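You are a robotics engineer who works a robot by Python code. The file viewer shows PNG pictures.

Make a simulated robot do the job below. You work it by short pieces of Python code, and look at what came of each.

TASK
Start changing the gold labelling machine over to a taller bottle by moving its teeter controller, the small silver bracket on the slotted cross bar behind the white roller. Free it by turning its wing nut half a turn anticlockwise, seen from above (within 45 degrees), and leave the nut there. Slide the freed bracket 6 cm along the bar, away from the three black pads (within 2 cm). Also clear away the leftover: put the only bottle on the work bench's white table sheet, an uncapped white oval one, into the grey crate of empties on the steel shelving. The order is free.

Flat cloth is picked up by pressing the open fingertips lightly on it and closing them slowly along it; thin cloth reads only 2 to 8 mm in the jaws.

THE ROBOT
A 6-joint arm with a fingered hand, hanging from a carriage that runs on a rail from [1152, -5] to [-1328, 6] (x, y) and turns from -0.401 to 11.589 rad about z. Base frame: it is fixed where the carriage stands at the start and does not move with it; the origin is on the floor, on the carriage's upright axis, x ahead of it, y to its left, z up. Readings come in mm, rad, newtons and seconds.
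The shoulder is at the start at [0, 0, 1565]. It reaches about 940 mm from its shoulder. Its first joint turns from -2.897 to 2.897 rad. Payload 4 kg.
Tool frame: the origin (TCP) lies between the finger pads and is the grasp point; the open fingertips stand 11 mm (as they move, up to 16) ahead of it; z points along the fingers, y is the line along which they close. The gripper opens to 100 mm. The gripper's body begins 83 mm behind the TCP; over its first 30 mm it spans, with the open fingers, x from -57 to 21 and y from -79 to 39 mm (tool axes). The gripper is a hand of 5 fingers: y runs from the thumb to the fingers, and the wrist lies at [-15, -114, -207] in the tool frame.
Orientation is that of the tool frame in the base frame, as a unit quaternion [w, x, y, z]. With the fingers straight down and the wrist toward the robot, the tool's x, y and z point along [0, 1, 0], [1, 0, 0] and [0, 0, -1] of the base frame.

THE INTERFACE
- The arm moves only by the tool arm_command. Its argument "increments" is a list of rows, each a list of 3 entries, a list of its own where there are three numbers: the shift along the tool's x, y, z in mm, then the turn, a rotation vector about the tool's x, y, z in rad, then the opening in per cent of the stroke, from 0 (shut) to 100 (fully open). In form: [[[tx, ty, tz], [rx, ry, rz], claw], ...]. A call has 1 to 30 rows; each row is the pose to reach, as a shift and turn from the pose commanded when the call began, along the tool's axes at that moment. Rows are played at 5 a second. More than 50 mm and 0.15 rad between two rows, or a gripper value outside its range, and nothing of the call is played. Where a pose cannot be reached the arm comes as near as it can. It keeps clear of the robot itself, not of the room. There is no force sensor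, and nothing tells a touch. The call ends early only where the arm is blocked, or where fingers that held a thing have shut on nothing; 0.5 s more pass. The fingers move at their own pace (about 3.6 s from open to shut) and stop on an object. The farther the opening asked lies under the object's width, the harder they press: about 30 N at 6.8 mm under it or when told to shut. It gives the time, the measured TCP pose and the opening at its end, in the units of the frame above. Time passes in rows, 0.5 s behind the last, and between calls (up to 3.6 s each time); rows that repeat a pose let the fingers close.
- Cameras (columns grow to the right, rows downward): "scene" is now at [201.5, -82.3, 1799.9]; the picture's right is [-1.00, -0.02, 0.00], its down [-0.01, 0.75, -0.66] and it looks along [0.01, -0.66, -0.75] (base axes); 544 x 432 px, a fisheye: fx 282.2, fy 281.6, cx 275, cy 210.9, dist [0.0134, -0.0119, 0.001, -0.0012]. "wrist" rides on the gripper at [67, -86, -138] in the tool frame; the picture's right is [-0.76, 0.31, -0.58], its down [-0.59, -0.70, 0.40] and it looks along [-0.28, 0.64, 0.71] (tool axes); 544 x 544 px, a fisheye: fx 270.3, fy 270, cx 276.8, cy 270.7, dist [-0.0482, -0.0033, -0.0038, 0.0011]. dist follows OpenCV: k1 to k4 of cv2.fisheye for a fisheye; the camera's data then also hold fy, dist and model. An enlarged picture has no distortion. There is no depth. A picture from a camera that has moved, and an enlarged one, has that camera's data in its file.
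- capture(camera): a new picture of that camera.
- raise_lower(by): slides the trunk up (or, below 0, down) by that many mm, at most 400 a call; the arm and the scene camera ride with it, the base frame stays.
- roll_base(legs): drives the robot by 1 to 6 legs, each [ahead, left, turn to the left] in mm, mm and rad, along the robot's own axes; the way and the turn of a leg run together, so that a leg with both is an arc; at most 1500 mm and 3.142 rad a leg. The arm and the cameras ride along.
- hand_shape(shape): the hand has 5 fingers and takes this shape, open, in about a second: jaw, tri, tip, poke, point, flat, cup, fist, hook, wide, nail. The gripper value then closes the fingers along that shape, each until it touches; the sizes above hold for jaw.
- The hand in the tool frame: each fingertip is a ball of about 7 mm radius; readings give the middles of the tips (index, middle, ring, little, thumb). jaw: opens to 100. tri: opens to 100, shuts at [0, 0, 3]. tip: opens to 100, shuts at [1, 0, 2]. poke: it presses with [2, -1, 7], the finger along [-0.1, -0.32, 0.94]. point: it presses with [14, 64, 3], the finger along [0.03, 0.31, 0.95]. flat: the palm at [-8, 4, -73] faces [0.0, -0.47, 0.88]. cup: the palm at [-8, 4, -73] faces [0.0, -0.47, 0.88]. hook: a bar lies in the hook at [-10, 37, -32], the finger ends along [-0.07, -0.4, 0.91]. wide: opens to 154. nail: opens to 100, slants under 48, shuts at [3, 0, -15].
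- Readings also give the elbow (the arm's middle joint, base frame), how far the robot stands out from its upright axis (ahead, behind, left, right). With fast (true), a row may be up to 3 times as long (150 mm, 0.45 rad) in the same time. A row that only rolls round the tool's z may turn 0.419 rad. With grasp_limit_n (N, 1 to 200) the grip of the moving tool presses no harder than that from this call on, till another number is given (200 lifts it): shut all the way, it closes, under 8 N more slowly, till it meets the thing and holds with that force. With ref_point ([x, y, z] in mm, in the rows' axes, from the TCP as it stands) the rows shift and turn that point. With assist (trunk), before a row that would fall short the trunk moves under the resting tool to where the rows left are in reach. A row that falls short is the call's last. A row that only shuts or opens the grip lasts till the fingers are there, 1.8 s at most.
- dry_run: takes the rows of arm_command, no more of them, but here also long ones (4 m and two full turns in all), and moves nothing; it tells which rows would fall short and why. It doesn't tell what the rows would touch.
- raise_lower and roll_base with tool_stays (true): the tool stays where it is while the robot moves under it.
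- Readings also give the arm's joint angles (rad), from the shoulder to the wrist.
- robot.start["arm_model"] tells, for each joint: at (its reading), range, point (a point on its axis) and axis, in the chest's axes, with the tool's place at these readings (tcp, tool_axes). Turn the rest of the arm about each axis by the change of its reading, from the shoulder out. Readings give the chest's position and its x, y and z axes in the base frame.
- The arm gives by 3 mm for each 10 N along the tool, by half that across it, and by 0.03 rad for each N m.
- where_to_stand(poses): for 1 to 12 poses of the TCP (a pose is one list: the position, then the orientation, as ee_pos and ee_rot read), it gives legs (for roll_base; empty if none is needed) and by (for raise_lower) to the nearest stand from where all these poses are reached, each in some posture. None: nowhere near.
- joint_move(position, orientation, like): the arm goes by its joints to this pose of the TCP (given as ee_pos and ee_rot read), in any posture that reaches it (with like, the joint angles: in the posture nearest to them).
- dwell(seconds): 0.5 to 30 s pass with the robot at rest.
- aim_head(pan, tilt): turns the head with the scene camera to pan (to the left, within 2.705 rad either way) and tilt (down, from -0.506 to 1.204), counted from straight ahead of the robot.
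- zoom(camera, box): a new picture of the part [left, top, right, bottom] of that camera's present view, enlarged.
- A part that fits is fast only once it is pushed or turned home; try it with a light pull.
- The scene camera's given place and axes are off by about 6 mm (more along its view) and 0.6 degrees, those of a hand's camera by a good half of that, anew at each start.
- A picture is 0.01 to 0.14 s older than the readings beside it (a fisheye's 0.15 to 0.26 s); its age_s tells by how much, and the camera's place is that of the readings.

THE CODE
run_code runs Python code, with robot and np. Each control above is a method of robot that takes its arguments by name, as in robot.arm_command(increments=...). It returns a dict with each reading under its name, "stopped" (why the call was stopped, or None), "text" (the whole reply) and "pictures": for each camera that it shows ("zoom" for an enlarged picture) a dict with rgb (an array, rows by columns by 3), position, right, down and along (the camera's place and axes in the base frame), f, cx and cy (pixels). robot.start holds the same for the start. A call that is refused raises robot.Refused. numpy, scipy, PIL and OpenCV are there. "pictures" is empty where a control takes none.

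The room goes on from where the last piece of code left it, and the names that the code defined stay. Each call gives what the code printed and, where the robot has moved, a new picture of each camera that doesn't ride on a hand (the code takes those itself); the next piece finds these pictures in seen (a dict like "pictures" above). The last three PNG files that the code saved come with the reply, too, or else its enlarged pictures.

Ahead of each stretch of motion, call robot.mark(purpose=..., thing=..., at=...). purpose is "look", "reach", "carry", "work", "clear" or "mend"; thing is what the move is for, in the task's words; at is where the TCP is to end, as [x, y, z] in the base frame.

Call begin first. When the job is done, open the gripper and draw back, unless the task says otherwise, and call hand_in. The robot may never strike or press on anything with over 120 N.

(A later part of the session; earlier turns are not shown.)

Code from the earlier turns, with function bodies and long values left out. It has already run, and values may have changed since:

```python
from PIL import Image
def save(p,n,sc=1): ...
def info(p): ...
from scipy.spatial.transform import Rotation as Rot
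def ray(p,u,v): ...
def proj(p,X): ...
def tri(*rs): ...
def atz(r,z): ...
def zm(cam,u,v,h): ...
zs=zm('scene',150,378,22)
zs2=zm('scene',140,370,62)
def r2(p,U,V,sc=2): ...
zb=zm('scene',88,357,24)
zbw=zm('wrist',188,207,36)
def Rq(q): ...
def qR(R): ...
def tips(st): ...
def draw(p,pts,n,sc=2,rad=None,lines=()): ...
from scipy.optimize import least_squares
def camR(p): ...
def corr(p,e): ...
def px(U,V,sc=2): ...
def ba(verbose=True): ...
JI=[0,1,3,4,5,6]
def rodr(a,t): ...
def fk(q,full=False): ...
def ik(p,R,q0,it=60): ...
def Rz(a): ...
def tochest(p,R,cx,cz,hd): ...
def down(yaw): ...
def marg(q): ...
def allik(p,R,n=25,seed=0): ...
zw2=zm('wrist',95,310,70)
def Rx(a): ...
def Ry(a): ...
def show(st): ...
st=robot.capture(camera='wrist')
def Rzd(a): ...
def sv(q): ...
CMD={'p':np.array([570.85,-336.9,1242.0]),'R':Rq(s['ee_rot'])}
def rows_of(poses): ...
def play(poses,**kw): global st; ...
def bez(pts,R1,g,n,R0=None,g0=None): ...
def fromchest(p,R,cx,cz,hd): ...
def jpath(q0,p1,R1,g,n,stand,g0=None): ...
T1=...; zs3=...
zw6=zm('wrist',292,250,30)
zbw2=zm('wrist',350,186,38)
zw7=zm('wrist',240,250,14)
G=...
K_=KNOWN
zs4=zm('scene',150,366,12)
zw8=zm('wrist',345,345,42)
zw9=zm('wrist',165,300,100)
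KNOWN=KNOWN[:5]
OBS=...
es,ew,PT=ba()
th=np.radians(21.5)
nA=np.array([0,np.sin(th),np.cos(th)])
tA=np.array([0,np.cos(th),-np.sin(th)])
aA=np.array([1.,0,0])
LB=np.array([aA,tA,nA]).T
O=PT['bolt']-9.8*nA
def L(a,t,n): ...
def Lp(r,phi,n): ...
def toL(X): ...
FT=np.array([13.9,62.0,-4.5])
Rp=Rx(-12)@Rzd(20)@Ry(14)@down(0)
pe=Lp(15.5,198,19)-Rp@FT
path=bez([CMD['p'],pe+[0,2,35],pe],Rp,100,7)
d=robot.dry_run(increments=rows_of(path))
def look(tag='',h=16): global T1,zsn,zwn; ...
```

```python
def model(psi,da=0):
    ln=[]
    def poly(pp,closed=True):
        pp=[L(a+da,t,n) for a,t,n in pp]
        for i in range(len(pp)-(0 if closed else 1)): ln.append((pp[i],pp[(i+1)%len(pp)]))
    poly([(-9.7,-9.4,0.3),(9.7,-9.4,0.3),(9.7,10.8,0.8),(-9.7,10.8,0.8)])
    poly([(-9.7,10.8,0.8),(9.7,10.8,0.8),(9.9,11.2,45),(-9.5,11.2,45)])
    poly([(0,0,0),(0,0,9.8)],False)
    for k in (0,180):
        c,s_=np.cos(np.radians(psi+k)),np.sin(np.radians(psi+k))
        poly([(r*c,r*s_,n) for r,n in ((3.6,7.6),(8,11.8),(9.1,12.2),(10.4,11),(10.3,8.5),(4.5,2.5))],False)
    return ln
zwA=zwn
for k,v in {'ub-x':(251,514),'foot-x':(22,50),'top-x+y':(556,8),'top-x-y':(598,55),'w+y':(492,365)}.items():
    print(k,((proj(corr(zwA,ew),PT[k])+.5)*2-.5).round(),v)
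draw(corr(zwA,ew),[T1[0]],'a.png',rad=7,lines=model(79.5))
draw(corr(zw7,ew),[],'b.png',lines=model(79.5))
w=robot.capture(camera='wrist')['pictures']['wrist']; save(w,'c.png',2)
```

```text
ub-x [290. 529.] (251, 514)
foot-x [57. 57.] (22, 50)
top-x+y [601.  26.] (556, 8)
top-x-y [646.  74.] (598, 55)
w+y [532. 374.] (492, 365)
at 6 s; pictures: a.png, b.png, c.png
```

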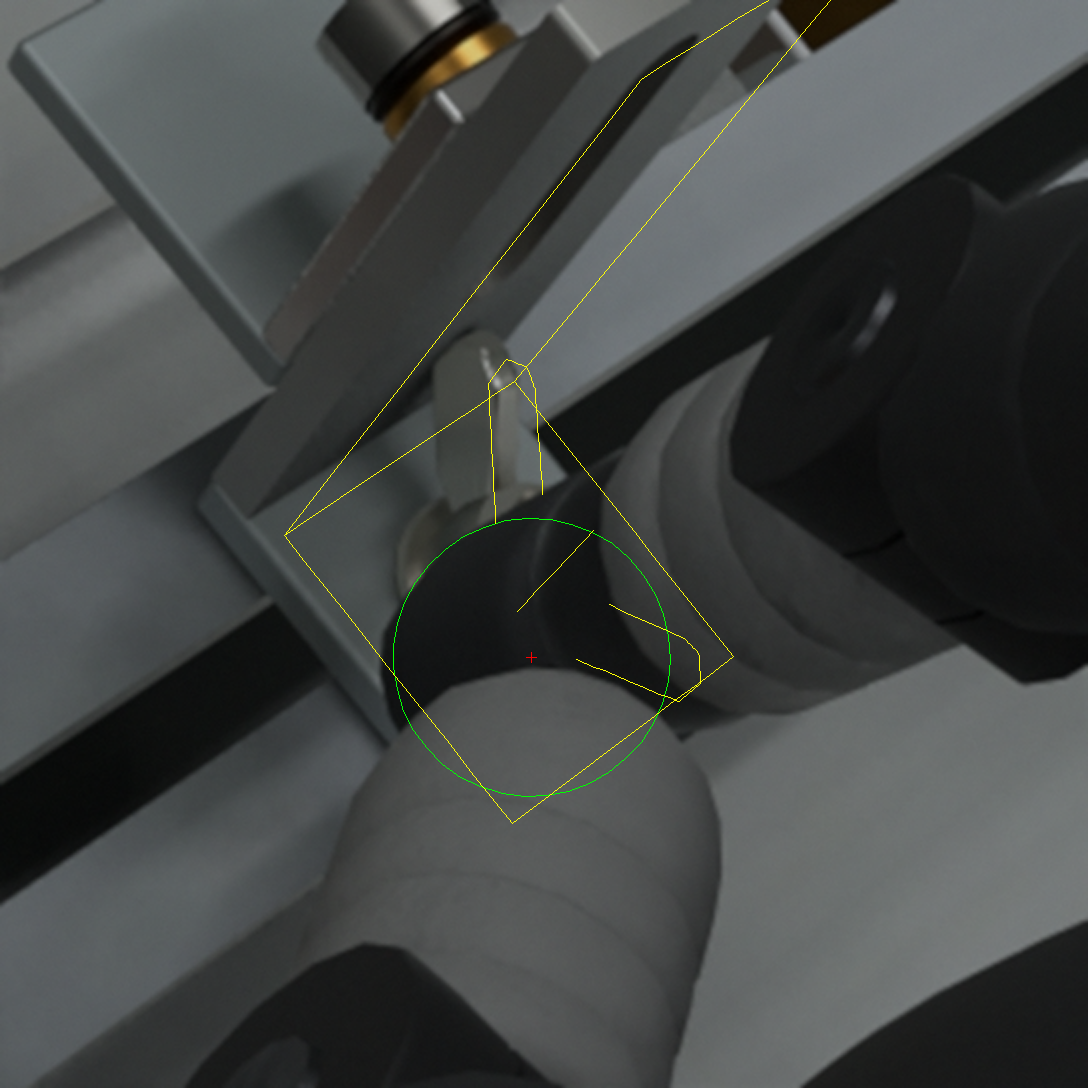

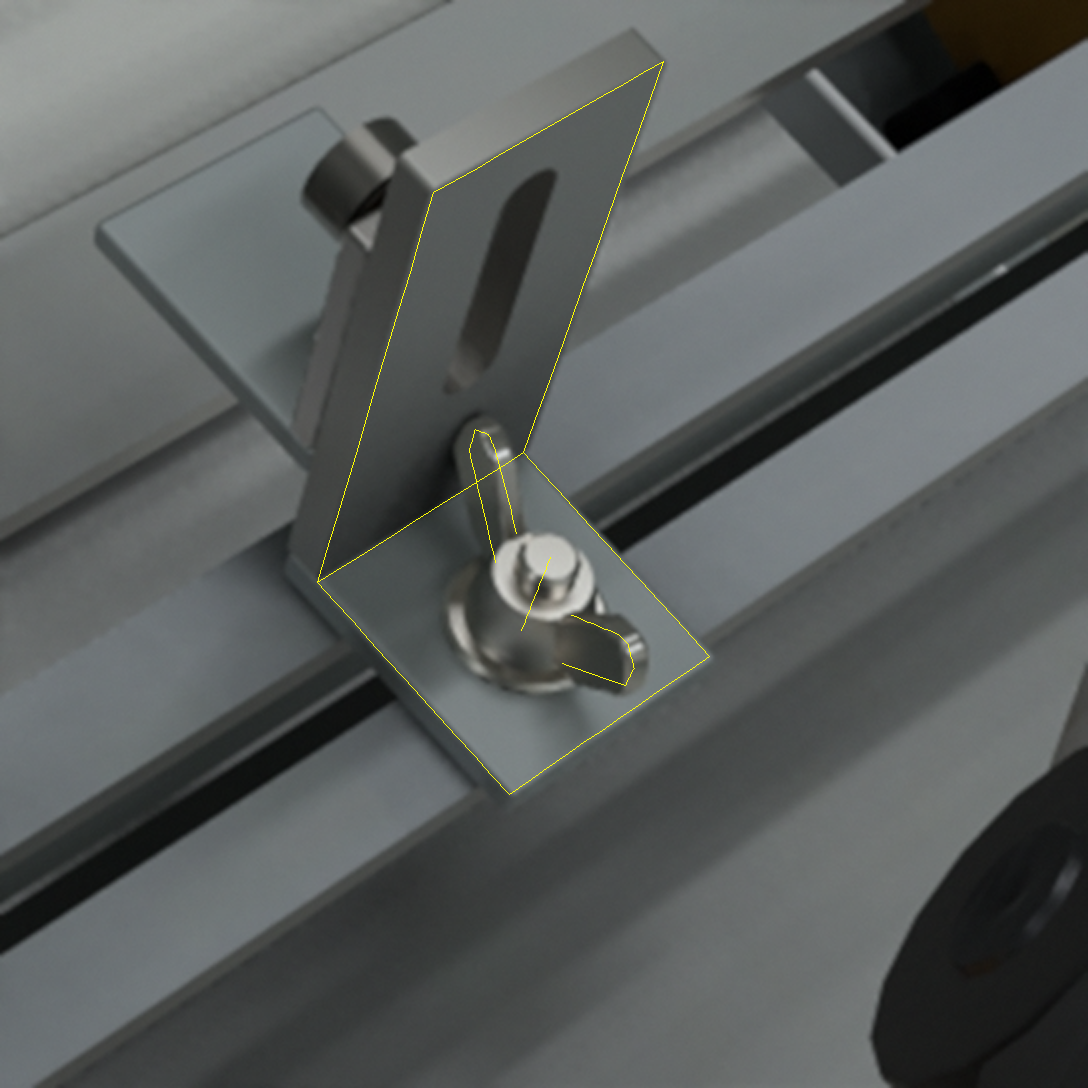

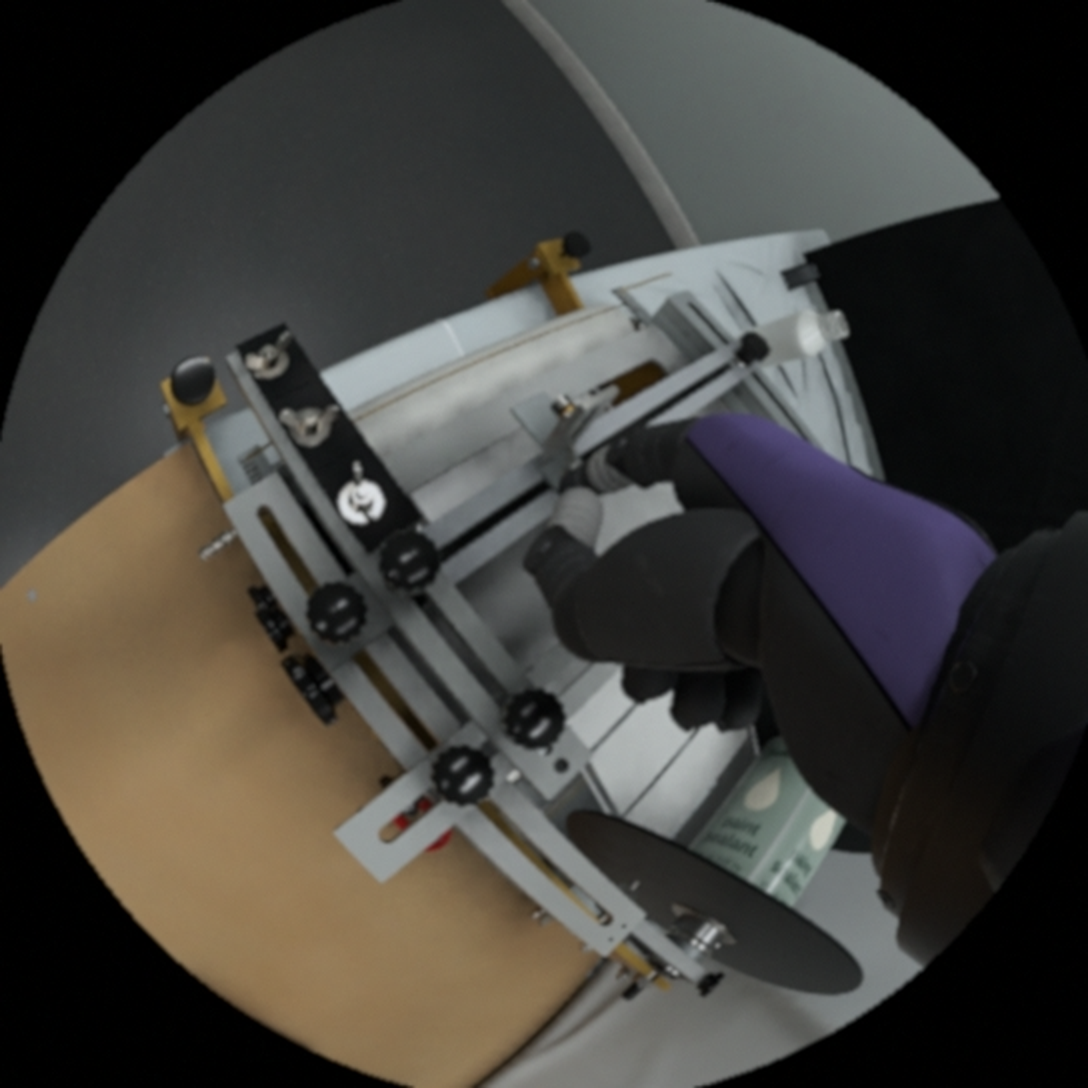

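```python
zA2=zm('wrist',395,170,34); save(zA2,'a.png',2)
zA3=zm('wrist',200,310,135); save(zA3,'b.png',2)
print([(k,((proj(corr(zA2,ew),PT[k])+.5)*2-.5).round()) for k in ('mouth','barend','crease')])
print([(k,((proj(corr(zA3,ew),PT[k])+.5)*2-.5).round()) for k in ('holeB','cornC','cornD','padc')])
```

```text
[('mouth', array([869., 456.])), ('barend', array([280., 795.])), ('crease', array([ 50., 198.]))]
[('holeB', array([938., 608.])), ('cornC', array([682., 827.])), ('cornD', array([620., 746.])), ('padc', array([554.,  23.]))]
at 6 s; pictures: a.png, b.png
```

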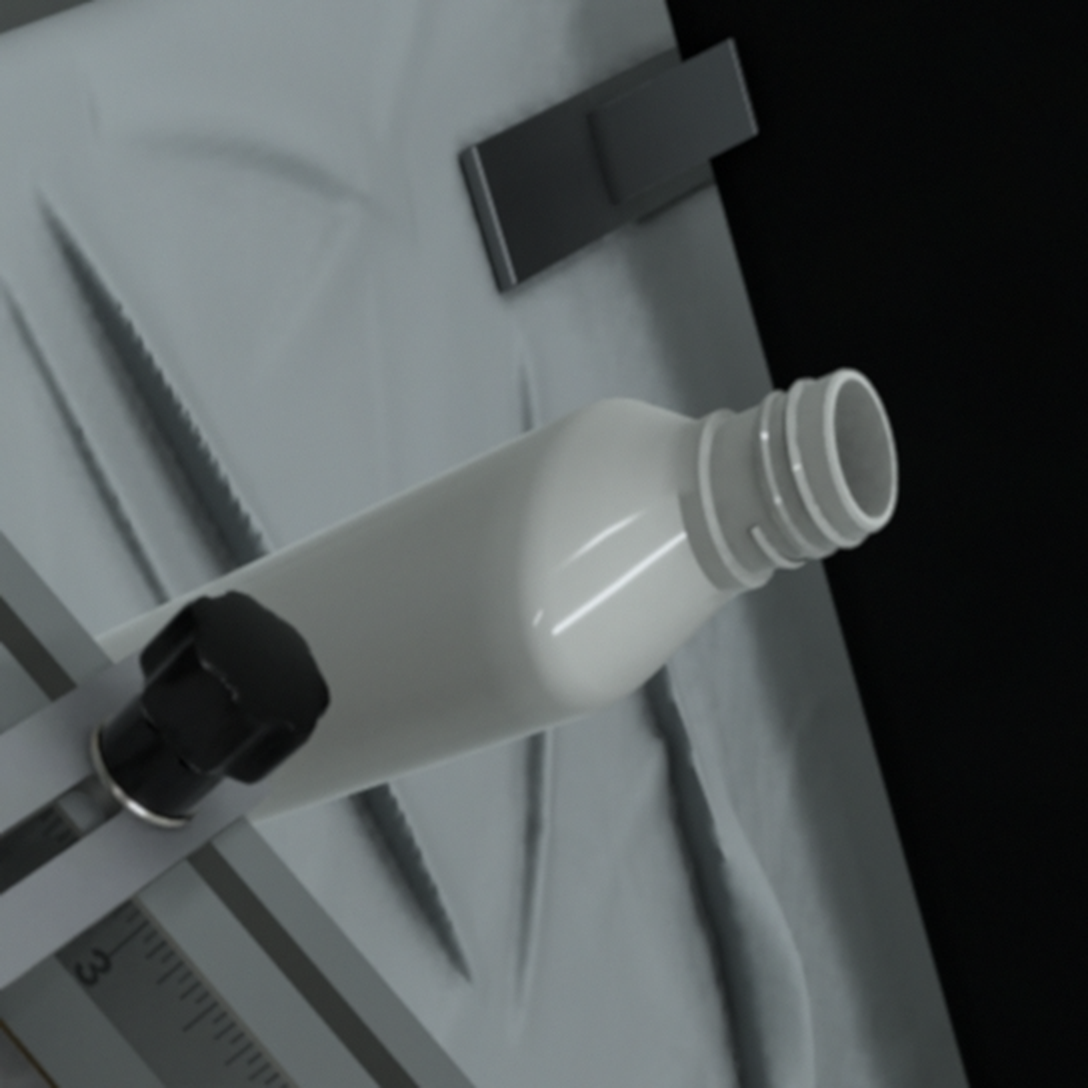

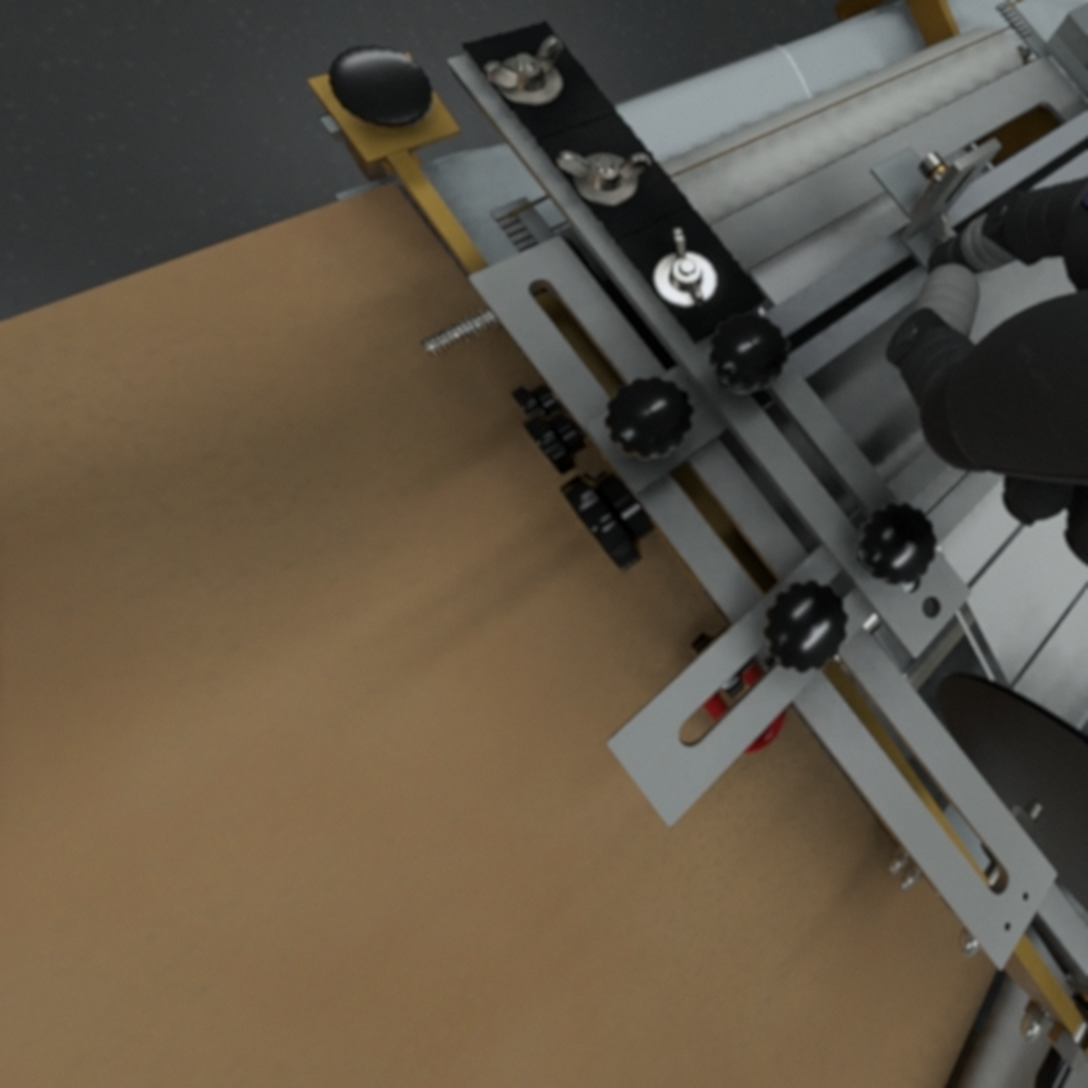

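```python
for k,v in {'ub-x':(251,514),'foot-x':(22,50),'top-x+y':(556,8),'top-x-y':(598,55),'w+y':(492,365)}.items(): OBS.append((k,'w',zwA,px(*v)))
for k,v in {'mouth':(861,451),'crease':(44,197)}.items(): OBS.append((k,'w',zA2,px(*v)))
for k,v in {'holeB':(931,607),'cornC':(670,826),'cornD':(608,743),'padc':(545,22)}.items(): OBS.append((k,'w',zA3,px(*v)))
OBS+=[('clip1','w',zA2,px(732,39)),('clip1','w',zbw2,px(987,9)),('clip2','w',zA2,px(516,284)),('clip2','w',zbw2,px(799,259))]
KNOWN=KNOWN[:5]+[('w',zwA,px(520,665),T1[0])]
def ba2(sp=0.8,sr=0.0015,show_=('bolt','mouth','barend','crease','clip2','top-x-y','pl-x','pl+x')):
    names=sorted({o[0] for o in OBS}); key=lambda p:tuple(np.round(p['position'],1))
    views=sorted({key(o[2]) for o in OBS if o[1]=='w'}); nv=len(views)
    X0=[tri(*[ray(corr(o[2],es if o[1]=='s' else ew),*o[3]) for o in OBS if o[0]==n])[0] for n in names]
    loc=[ray(o[2],*o[3])[1]@camR(o[2]) for o in OBS]; lock=[ray(o[1],*o[2])[1]@camR(o[1]) for o in KNOWN]
    Rs=[camR(o[2]) for o in OBS]; Rk=[camR(o[1]) for o in KNOWN]; vi=[views.index(key(o[2])) if o[1]=='w' else -1 for o in OBS]; ni=[names.index(o[0]) for o in OBS]
    Rs=np.array(Rs);loc=np.array(loc);pos=np.array([o[2]['position'] for o in OBS]);vi=np.array(vi)
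    def res(x,raw=False):
        E={'s':x[:6],'w':x[6:12]}; V=x[12:12+6*nv].reshape(-1,6); X=x[12+6*nv:].reshape(-1,3)
        EE=np.vstack([V+x[6:12],x[:6]])[vi]
        o=pos+np.einsum('nij,nj->ni',Rs,EE[:,3:]); d=np.einsum('nij,nj->ni',Rs,Rot.from_rotvec(EE[:,:3]).apply(loc)); v=X[ni]-o; e=np.cross(v,d)
        r=list((e/(0.1+0.0007*np.linalg.norm(v,axis=1))[:,None]).ravel()); rr=list(np.linalg.norm(e,axis=1))
        for (c,p,uv,Y),l,R in zip(KNOWN,lock,Rk):
            o=p['position']+R@E[c][3:]; d=R@Rot.from_rotvec(E[c][:3]).apply(l); e=np.cross(Y-o,d); r+=list(e/1.5); rr.append(np.linalg.norm(e))
        r+=list(x[:3]/0.008)+list(x[3:6]/5)+list(x[6:9]/0.005)+list(x[9:12]/3)+list((V/np.r_[[sr]*3,[sp]*3]).ravel())
        return rr if raw else np.array(r)
    sol=least_squares(res,np.r_[es,ew,np.zeros(6*nv),np.ravel(X0)],x_scale=np.r_[np.tile([.001]*3+[1]*3,2+nv),np.ones(3*len(names))])
    x=sol.x; P={n:x[12+6*nv+3*i:15+6*nv+3*i] for i,n in enumerate(names)}; C=np.linalg.inv(sol.jac.T@sol.jac); sd=np.sqrt(np.diag(C))
    print('es',x[:6].round(4),'ew',x[6:12].round(4),'cost',sol.cost); print(views); print(x[12:12+6*nv].reshape(-1,6).round(4))
    for n in show_: i=12+6*nv+3*names.index(n); print(n,P[n].round(1),sd[i:i+3].round(1))
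    print('known',np.round(res(x,True)[len(OBS):],1))
    return x[:6],x[6:12],P
es,ew,PT=ba2()
```

```text
es [-0.0005 -0.0031  0.0117 -4.3617 -3.301  -1.8018] ew [ 0.0026 -0.0062 -0.0057  1.2031  2.3553 -0.5389] cost 24.165800309750118
[(np.float64(440.5), np.float64(-129.7), np.float64(1132.7)), (np.float64(441.0), np.float64(-161.8), np.float64(1208.6)), (np.float64(486.0), np.float64(-270.1), np.float64(1377.9))]
[[ 0.0005 -0.0005  0.      0.943   0.0639  0.5118]
 [-0.0006 -0.0004  0.0001 -0.862  -0.296  -0.2286]
 [ 0.0004 -0.0001 -0.0007 -0.4985  0.4009 -0.2671]]
bolt [ 578.4 -173.7  963.7] [2.  1.1 2.8]
mouth [ 895.1 -188.8  982.2] [3.1 1.5 2.9]
barend [ 772.7 -185.3  954.8] [2.6 1.3 3. ]
crease [1041.1  -95.7  805.9] [4.4 2.2 4.2]
clip2 [1234.7 -160.5  807.2] [14.1  2.6  7.4]
top-x-y [ 569.  -150.1  992.8] [1.9 1.1 2.6]
pl-x [ 569.2 -186.   957.8] [1.9 1.1 2.9]
pl+x [ 588.2 -186.1  958.4] [2.  1.1 2.8]
known [1.  0.8 0.6 0.3 0.8 0.8]
at 6 s; pictures: none, as the robot has not moved
```

```python
O=PT['bolt']-9.8*nA
def fp(X): return (np.array(X)-Rp@FT,Rp,100)
path=[fp(Lp(15,200,14.5)),fp(Lp(14,203,11)),fp(Lp(13,210,9.7))]+[fp(Lp(12.3,a,9.7)) for a in (218,226,234,242,250,258,265)]
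robot.mark(purpose='work',thing='wing nut of the teeter controller',at=path[-1][0].tolist())
play(path); look()
draw(corr(zwn,ew),[T1[0]],'c.png',rad=7,lines=model(124))
```

```text
{'stopped': None, 'time': 8.0, 'ee_pos': [520.8, -211.9, 982.4], 'ee_rot': [-0.01, 0.564, 0.806, -0.18], 'finger_gap': 92.9, 'fingertips': [[15.6, 57.6, -1.4], [-9.8, -18.9, -45.3], [-22.8, -21.8, -51.3], [-34.1, -18.4, -54.3], [17.8, 29.8, -23.3]], 'joint angles': [0.464, 0.428, 0.0, 1.169, -0.375, -1.215, -0.497], 'robot x, y, heading': [-4.8, -0.6, -0.001], 'chest position': [-0.6, -0.4, 1565.6]}
err [-3.8  4.3 -3.2] [ 0.57 -0.09  1.38]
tip local [-10.9  -5.8   7.2]
at 8 s; pictures: scene, a.png, b.png, c.png
```

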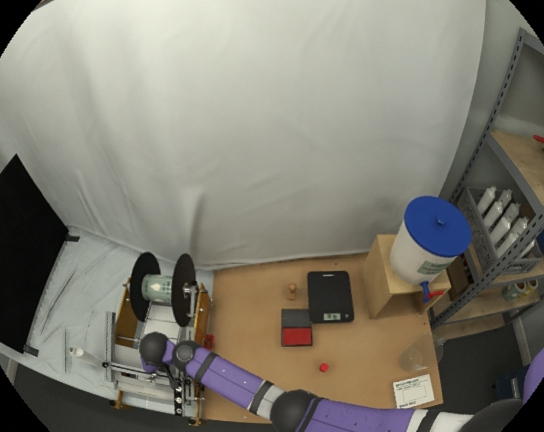

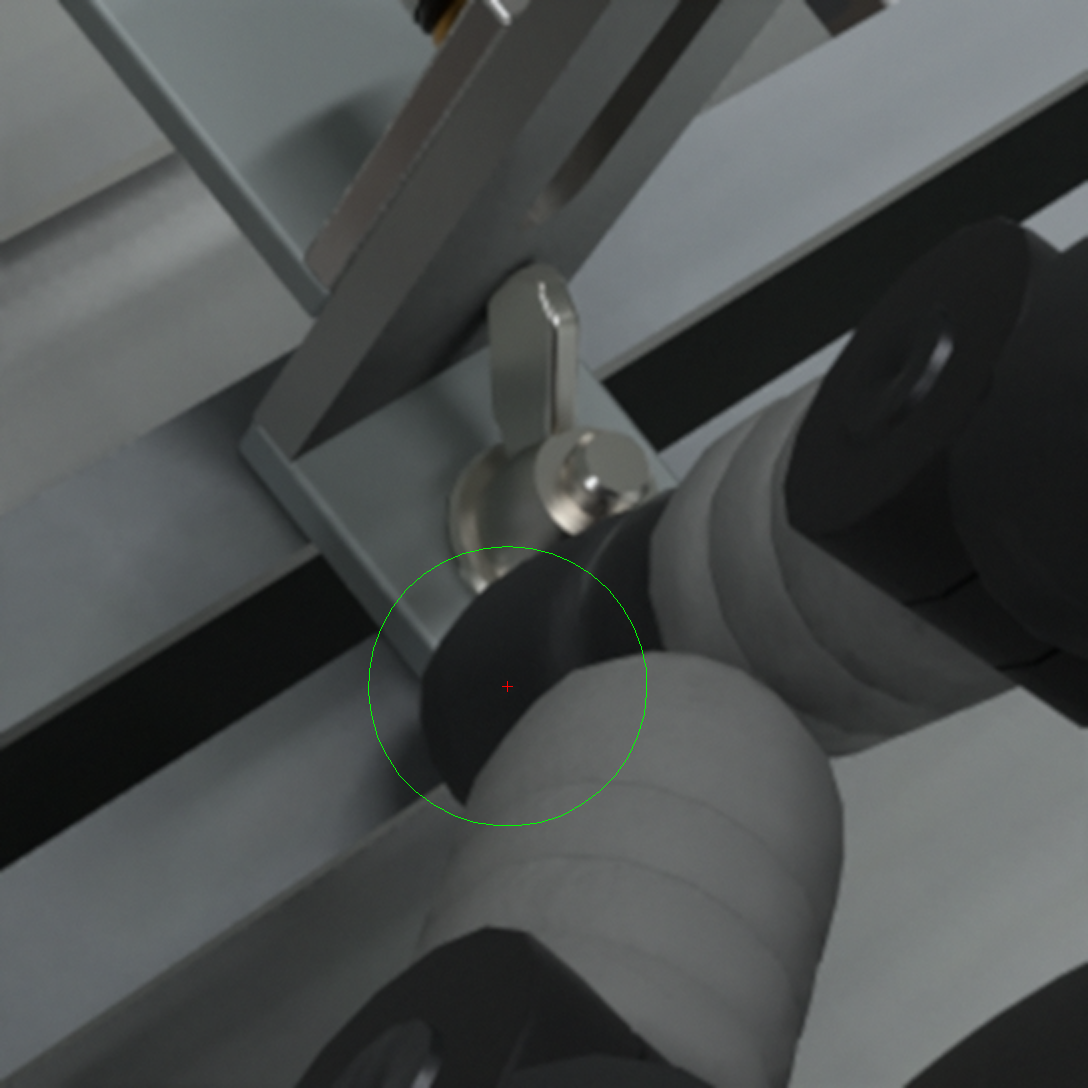

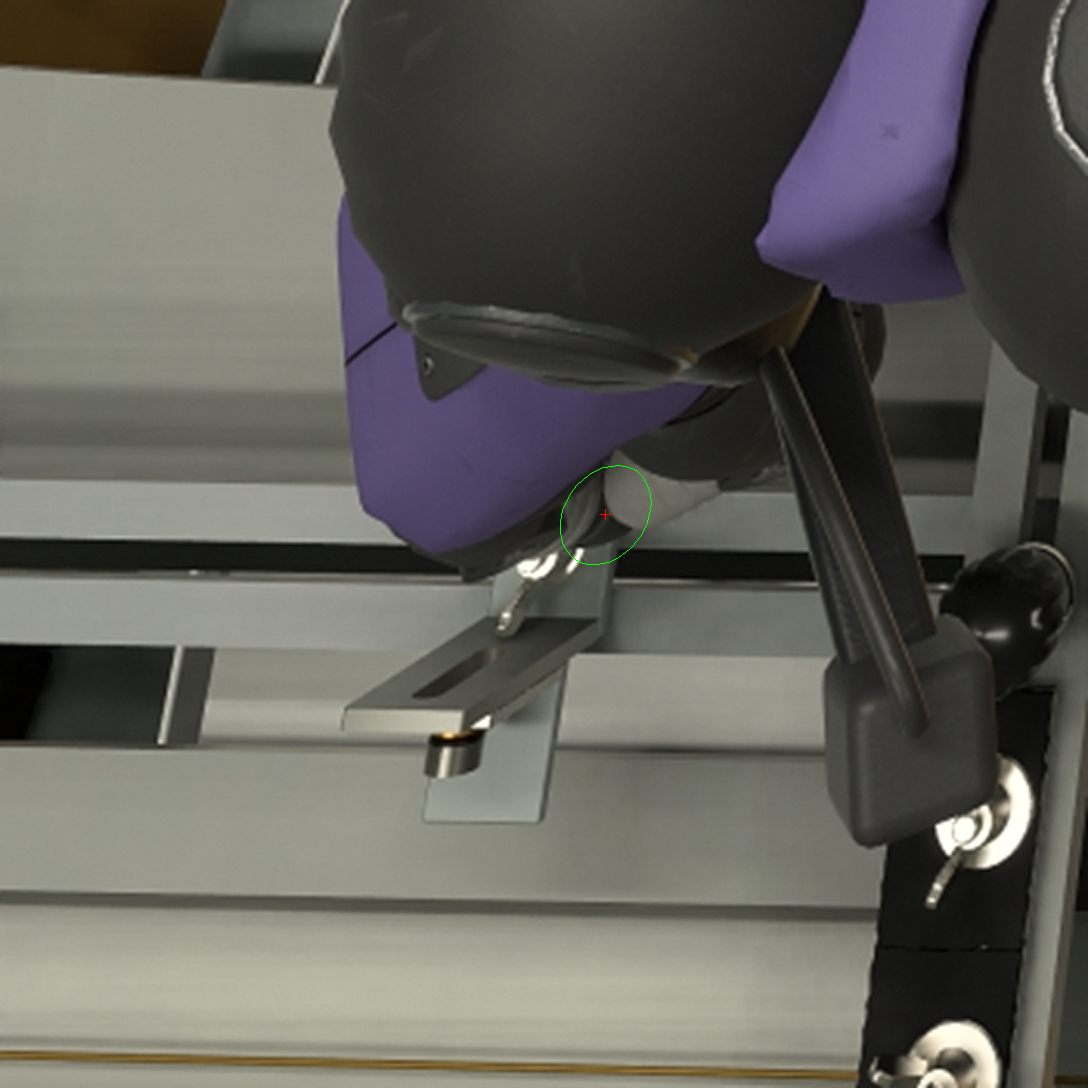

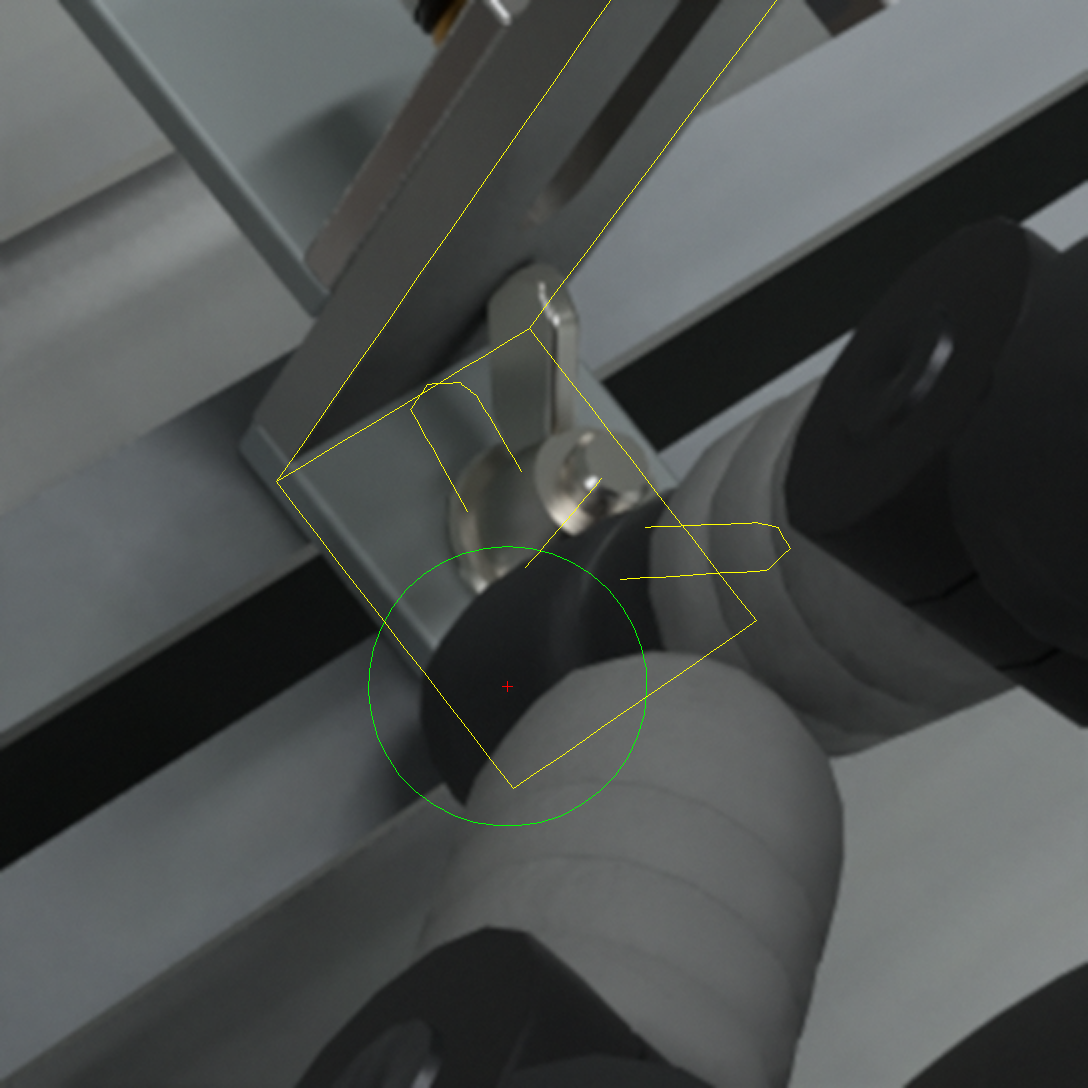

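```python
zwB=zwn; stB=st
qm=np.array(st['joint angles']); ch=np.array(st['chest position'])
pm,Rm=fk(qm); print('fk-ee',(pm+ch-st['ee_pos']).round(1),np.degrees(Rot.from_matrix(Rm@Rq(st['ee_rot']).T).as_rotvec()).round(2))
qp=np.array([0.456,0.38,0.0,1.267,-0.363,-1.262,-0.476]); pp,Rpp=fk(qp); print('prev fk-ee',(pp+[0.4,0.1,1565.9]-[510.5,-206.9,992.0]).round(1))
qc,e=ik(CMD['p']-[0.4,0.1,1565.9],CMD['R'],qm); print('dq',(qm-qc)[JI].round(4))
qc0,e=ik(np.array([510.5,-206.5,993.6])-[0.4,0.1,1565.9],CMD['R'],qp); print('dq prev',(qp-qc0)[JI].round(4))
pc,Rc,pts,axs=fk(qm,True); tipc=pc+Rc@np.array(st['fingertips'][0])
Jt=np.cross(axs,tipc-pts)/1000; print('torque per N (a,t,n)'); print((Jt@LB).round(3))
print(st['chest axes'],st['text'])
im=zwB['rgb'].astype(float)/255; Image.fromarray((255*im**0.5).astype('uint8')).resize((1088,1088),Image.LANCZOS).save('a.png')
z=zm('wrist',320,270,70); im=z['rgb'].astype(float)/255; Image.fromarray((255*im**0.55).astype('uint8')).resize((1088,1088),Image.LANCZOS).save('b.png')
```

```text
fk-ee [ 1.2 -1.4  1.2] [ 0.07  0.06 -0.06]
prev fk-ee [ 0.4 -0.1 -0.4]
dq [ 0.0114 -0.0003 -0.0042 -0.0628  0.0037  0.0305]
dq prev [ 0.0003  0.0023 -0.0096  0.0047  0.0066 -0.0038]
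torque per N (a,t,n)
[[-0.181 -0.53  -0.209]
 [ 0.537 -0.467  0.451]
 [ 0.249 -0.263  0.328]
 [ 0.018 -0.16  -0.06 ]
 [ 0.249 -0.055  0.082]
 [ 0.031 -0.005  0.011]]
[[1.0, 0.0001, -0.0009], [-0.0001, 1.0, 0.0009], [0.0009, -0.0009, 1.0]] time: 8.0
ee_pos: [520.8, -211.9, 982.4]
ee_rot: [-0.01, 0.564, 0.806, -0.18]
finger_gap: 92.9
shape: point
fingertips: [[15.6, 57.6, -1.4], [-9.8, -18.9, -45.3], [-22.8, -21.8, -51.3], [-34.1, -18.4, -54.3], [17.8, 29.8, -23.3]]
joint angles: [0.464, 0.428, 0.0, 1.169, -0.375, -1.215, -0.497]
elbow: [165.8, -85.9, 1241.4]
joints allow a turn about the tool's z of: [1.396, -0.698]
trunk travel left (down, up): [-518.0, 82.0]
robot x, y, heading: [-4.8, -0.6, -0.001]
stands out: [587.0, 96.0, 96.0, 248.0]
chest position: [-0.6, -0.4, 1565.6]
chest axes: [[1.0, 0.0001, -0.0009], [-0.0001, 1.0, 0.0009], [0.0009, -0.0009, 1.0]]
head pan, tilt: [-1.553, 0.845]
at 8 s; pictures: a.png, b.png
```

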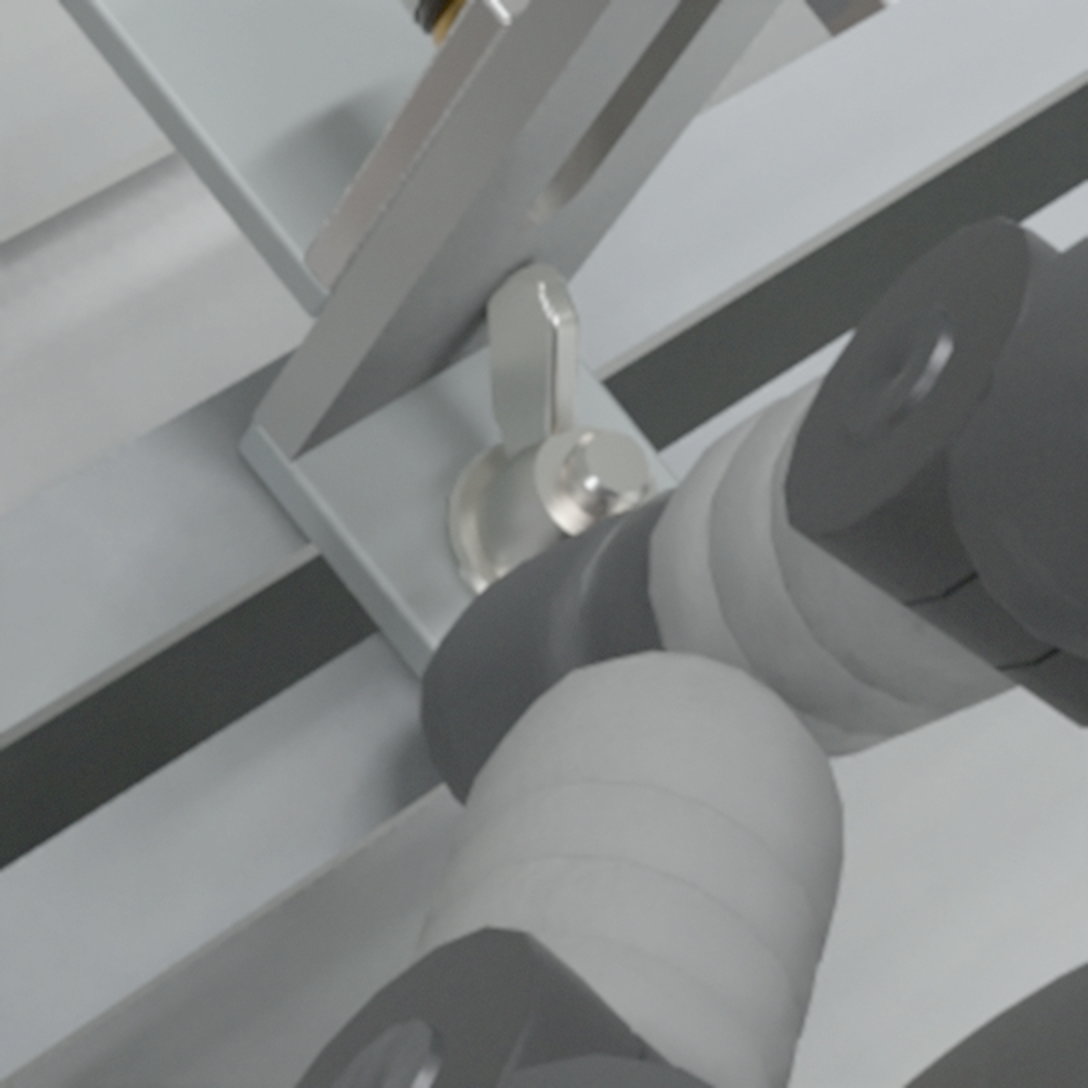

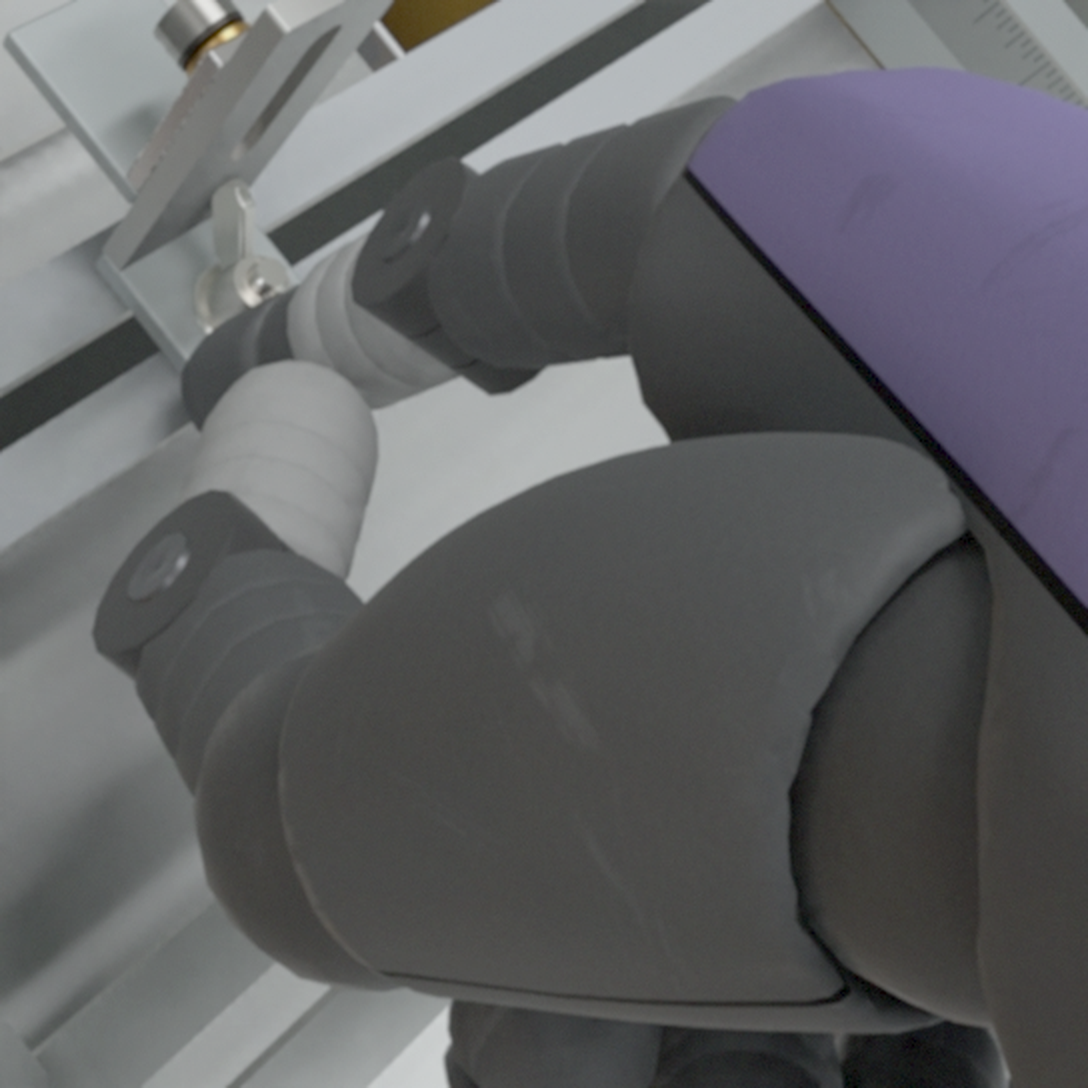

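```python
path=[fp(L(-1.5,-10.5,11.5)),fp(L(-1.5,-9,13))]
robot.mark(purpose='work',thing='wing nut of the teeter controller',at=path[-1][0].tolist())
play(path); look(); print(st['chest axes'])
draw(corr(zwn,ew),[T1[0]],'c.png',rad=7,lines=model(79.5))
```

```text
{'stopped': None, 'time': 8.8, 'ee_pos': [519.3, -209.2, 981.8], 'ee_rot': [-0.014, 0.564, 0.805, -0.185], 'finger_gap': 92.9, 'fingertips': [[11.5, 59.4, -2.9], [-9.8, -18.9, -45.3], [-22.8, -21.8, -51.3], [-34.1, -18.4, -54.3], [17.8, 29.8, -23.3]], 'joint angles': [0.454, 0.421, 0.0, 1.182, -0.353, -1.229, -0.508], 'robot x, y, heading': [-4.8, -0.6, -0.001], 'chest position': [-0.9, -0.5, 1565.5]}
err [-4.8  2.7 -5.7] [0.35 0.61 1.23]
tip local [-9.  -6.2  7.4]
[[1.0, 0.0, -0.0013], [0.0, 1.0, 0.0007], [0.0013, -0.0007, 1.0]]
at 9 s; pictures: scene, a.png, b.png, c.png
```

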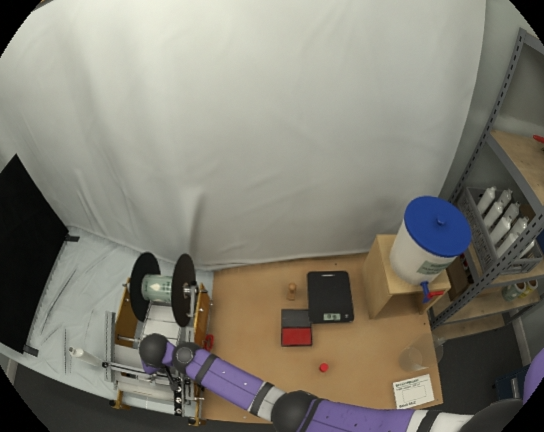

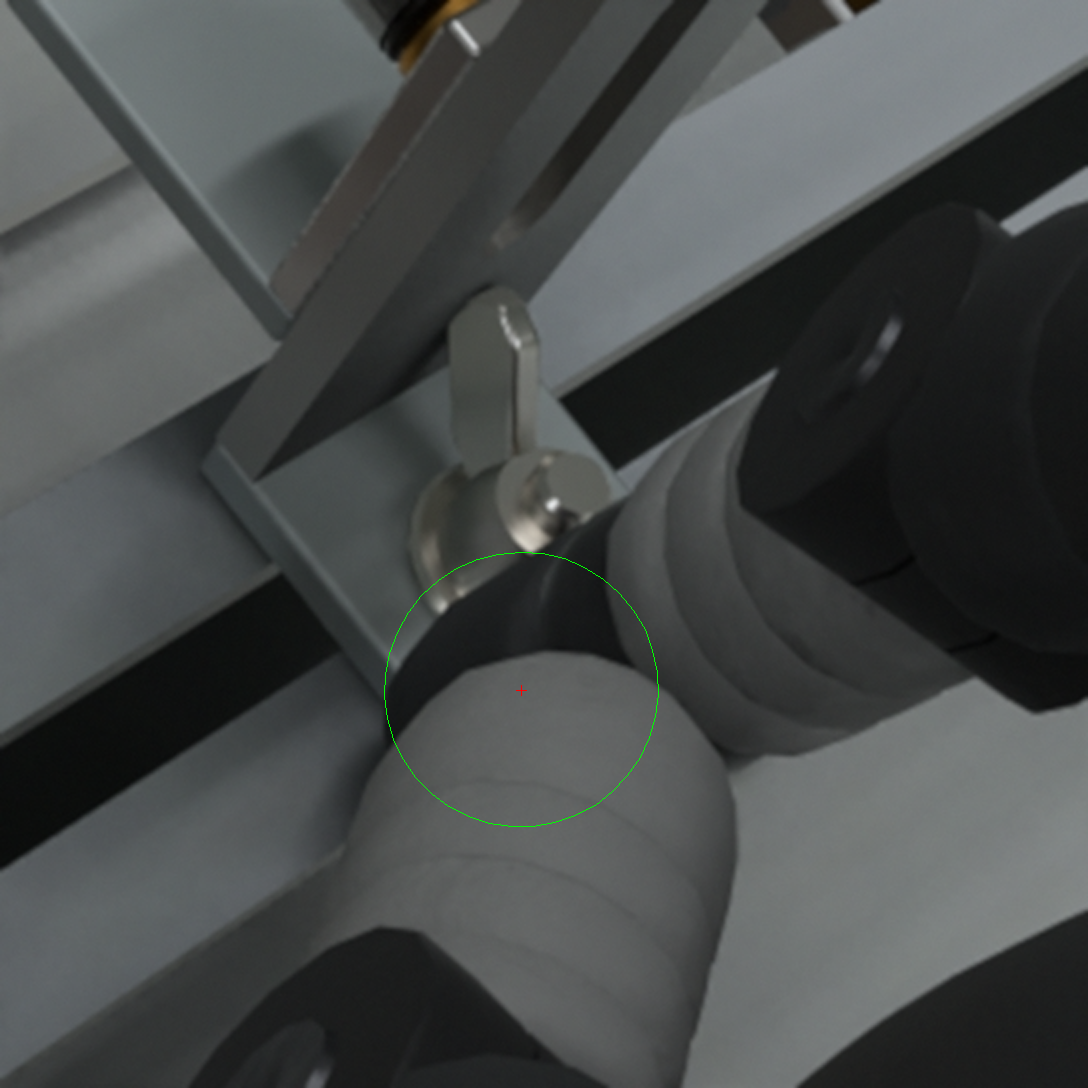

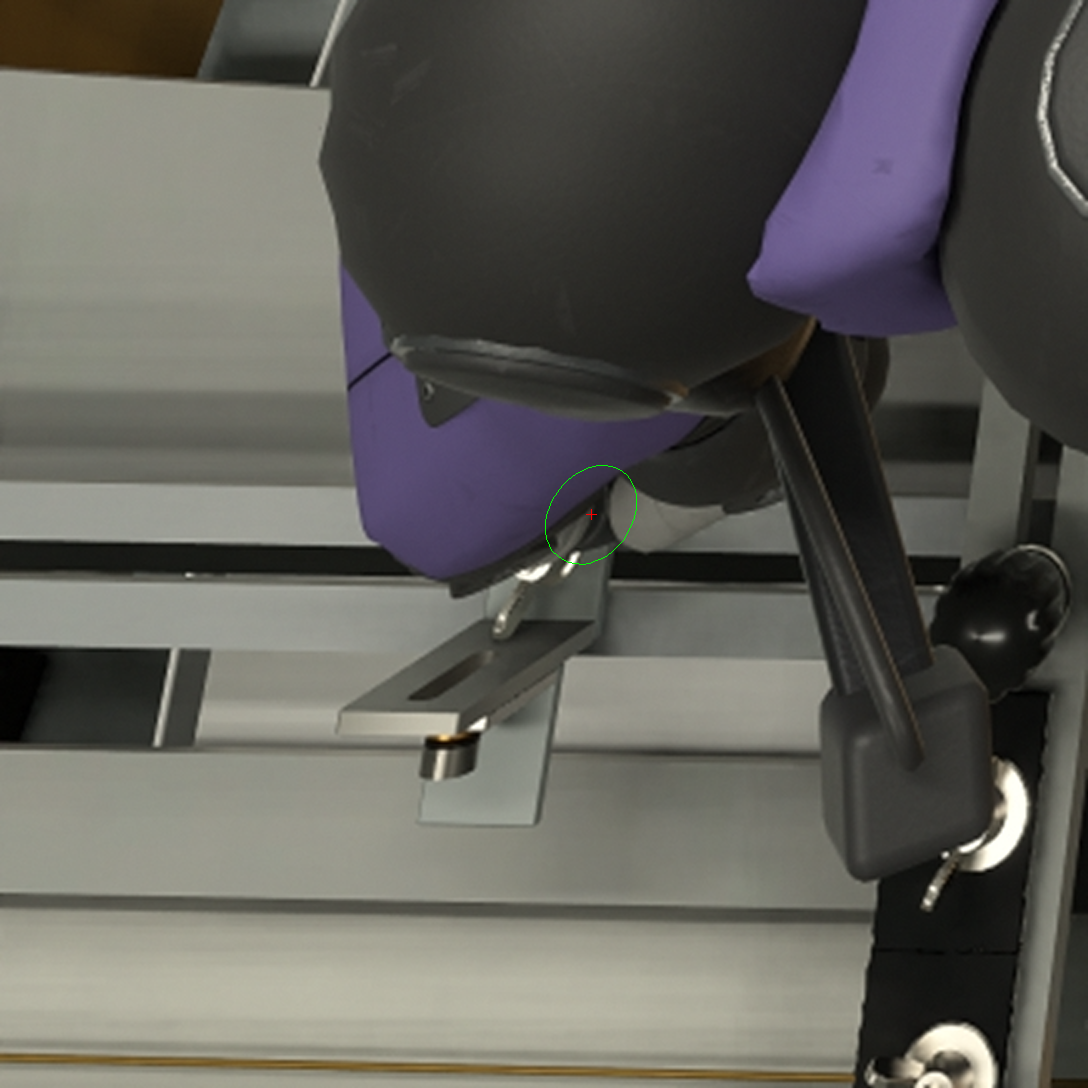

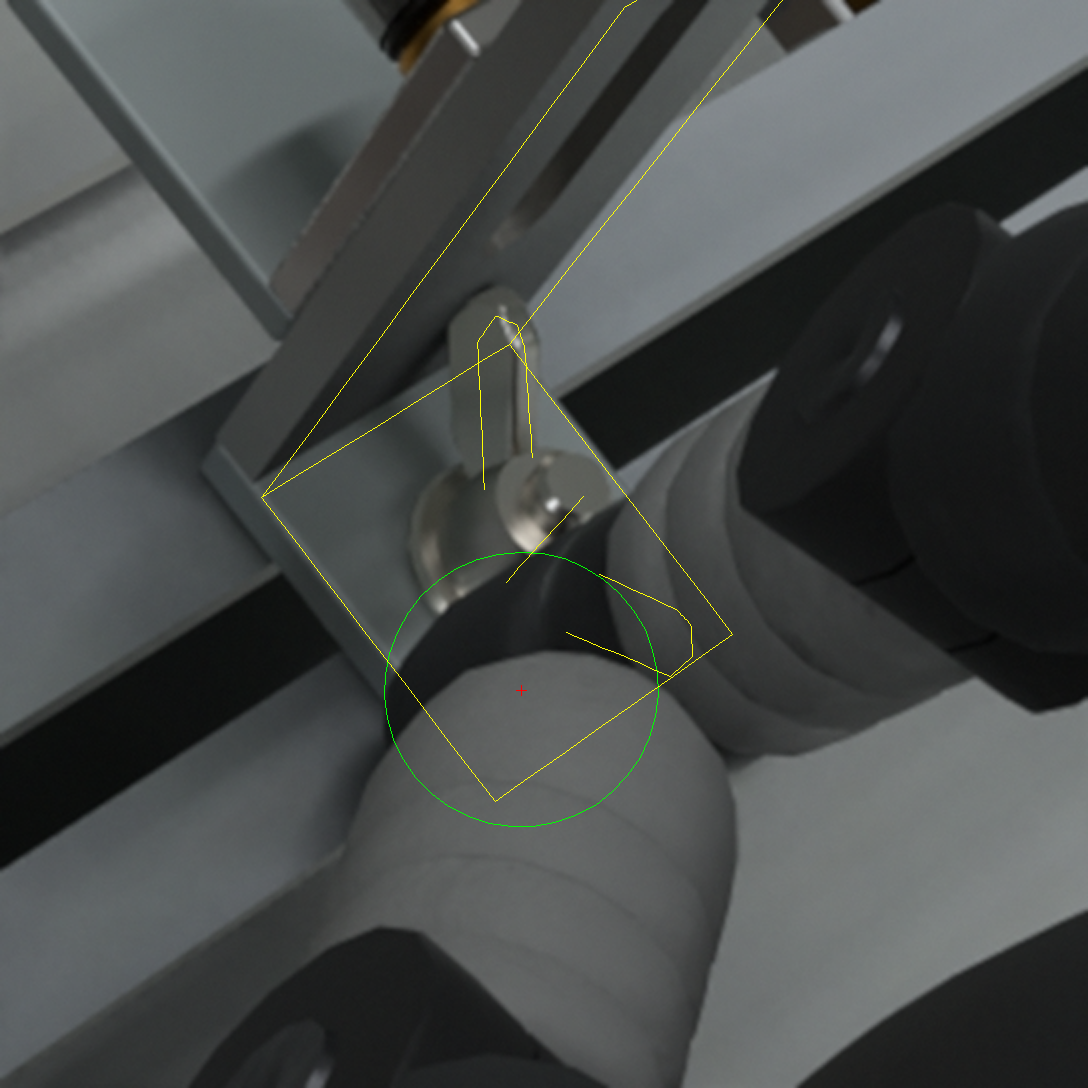

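```python
zwC=zwn
path=[fp(L(0.5,-10.5,12)),fp(L(2.5,-11.5,11.5)),fp(L(4.5,-12,11.5))]
robot.mark(purpose='work',thing='wing nut of the teeter controller',at=path[-1][0].tolist())
play(path); look(); print(st['chest axes'])
draw(corr(zwn,ew),[T1[0]],'c.png',rad=7,lines=model(79.5))
```

```text
{'stopped': None, 'time': 9.9, 'ee_pos': [522.3, -211.2, 983.8], 'ee_rot': [-0.013, 0.56, 0.808, -0.181], 'finger_gap': 92.9, 'fingertips': [[14.7, 56.9, -1.3], [-9.8, -18.9, -45.3], [-22.8, -21.8, -51.3], [-34.1, -18.4, -54.3], [17.8, 29.8, -23.3]], 'joint angles': [0.461, 0.44, 0.0, 1.155, -0.374, -1.22, -0.501], 'robot x, y, heading': [-4.9, -0.6, -0.001], 'chest position': [-0.6, -0.5, 1564.4]}
err [-7.8  4.1 -3.4] [0.72 0.33 1.81]
tip local [-10.1  -6.3   8.5]
[[1.0, 0.0, -0.0019], [0.0, 1.0, 0.0008], [0.0019, -0.0008, 1.0]]
at 10 s; pictures: scene, a.png, b.png, c.png
```

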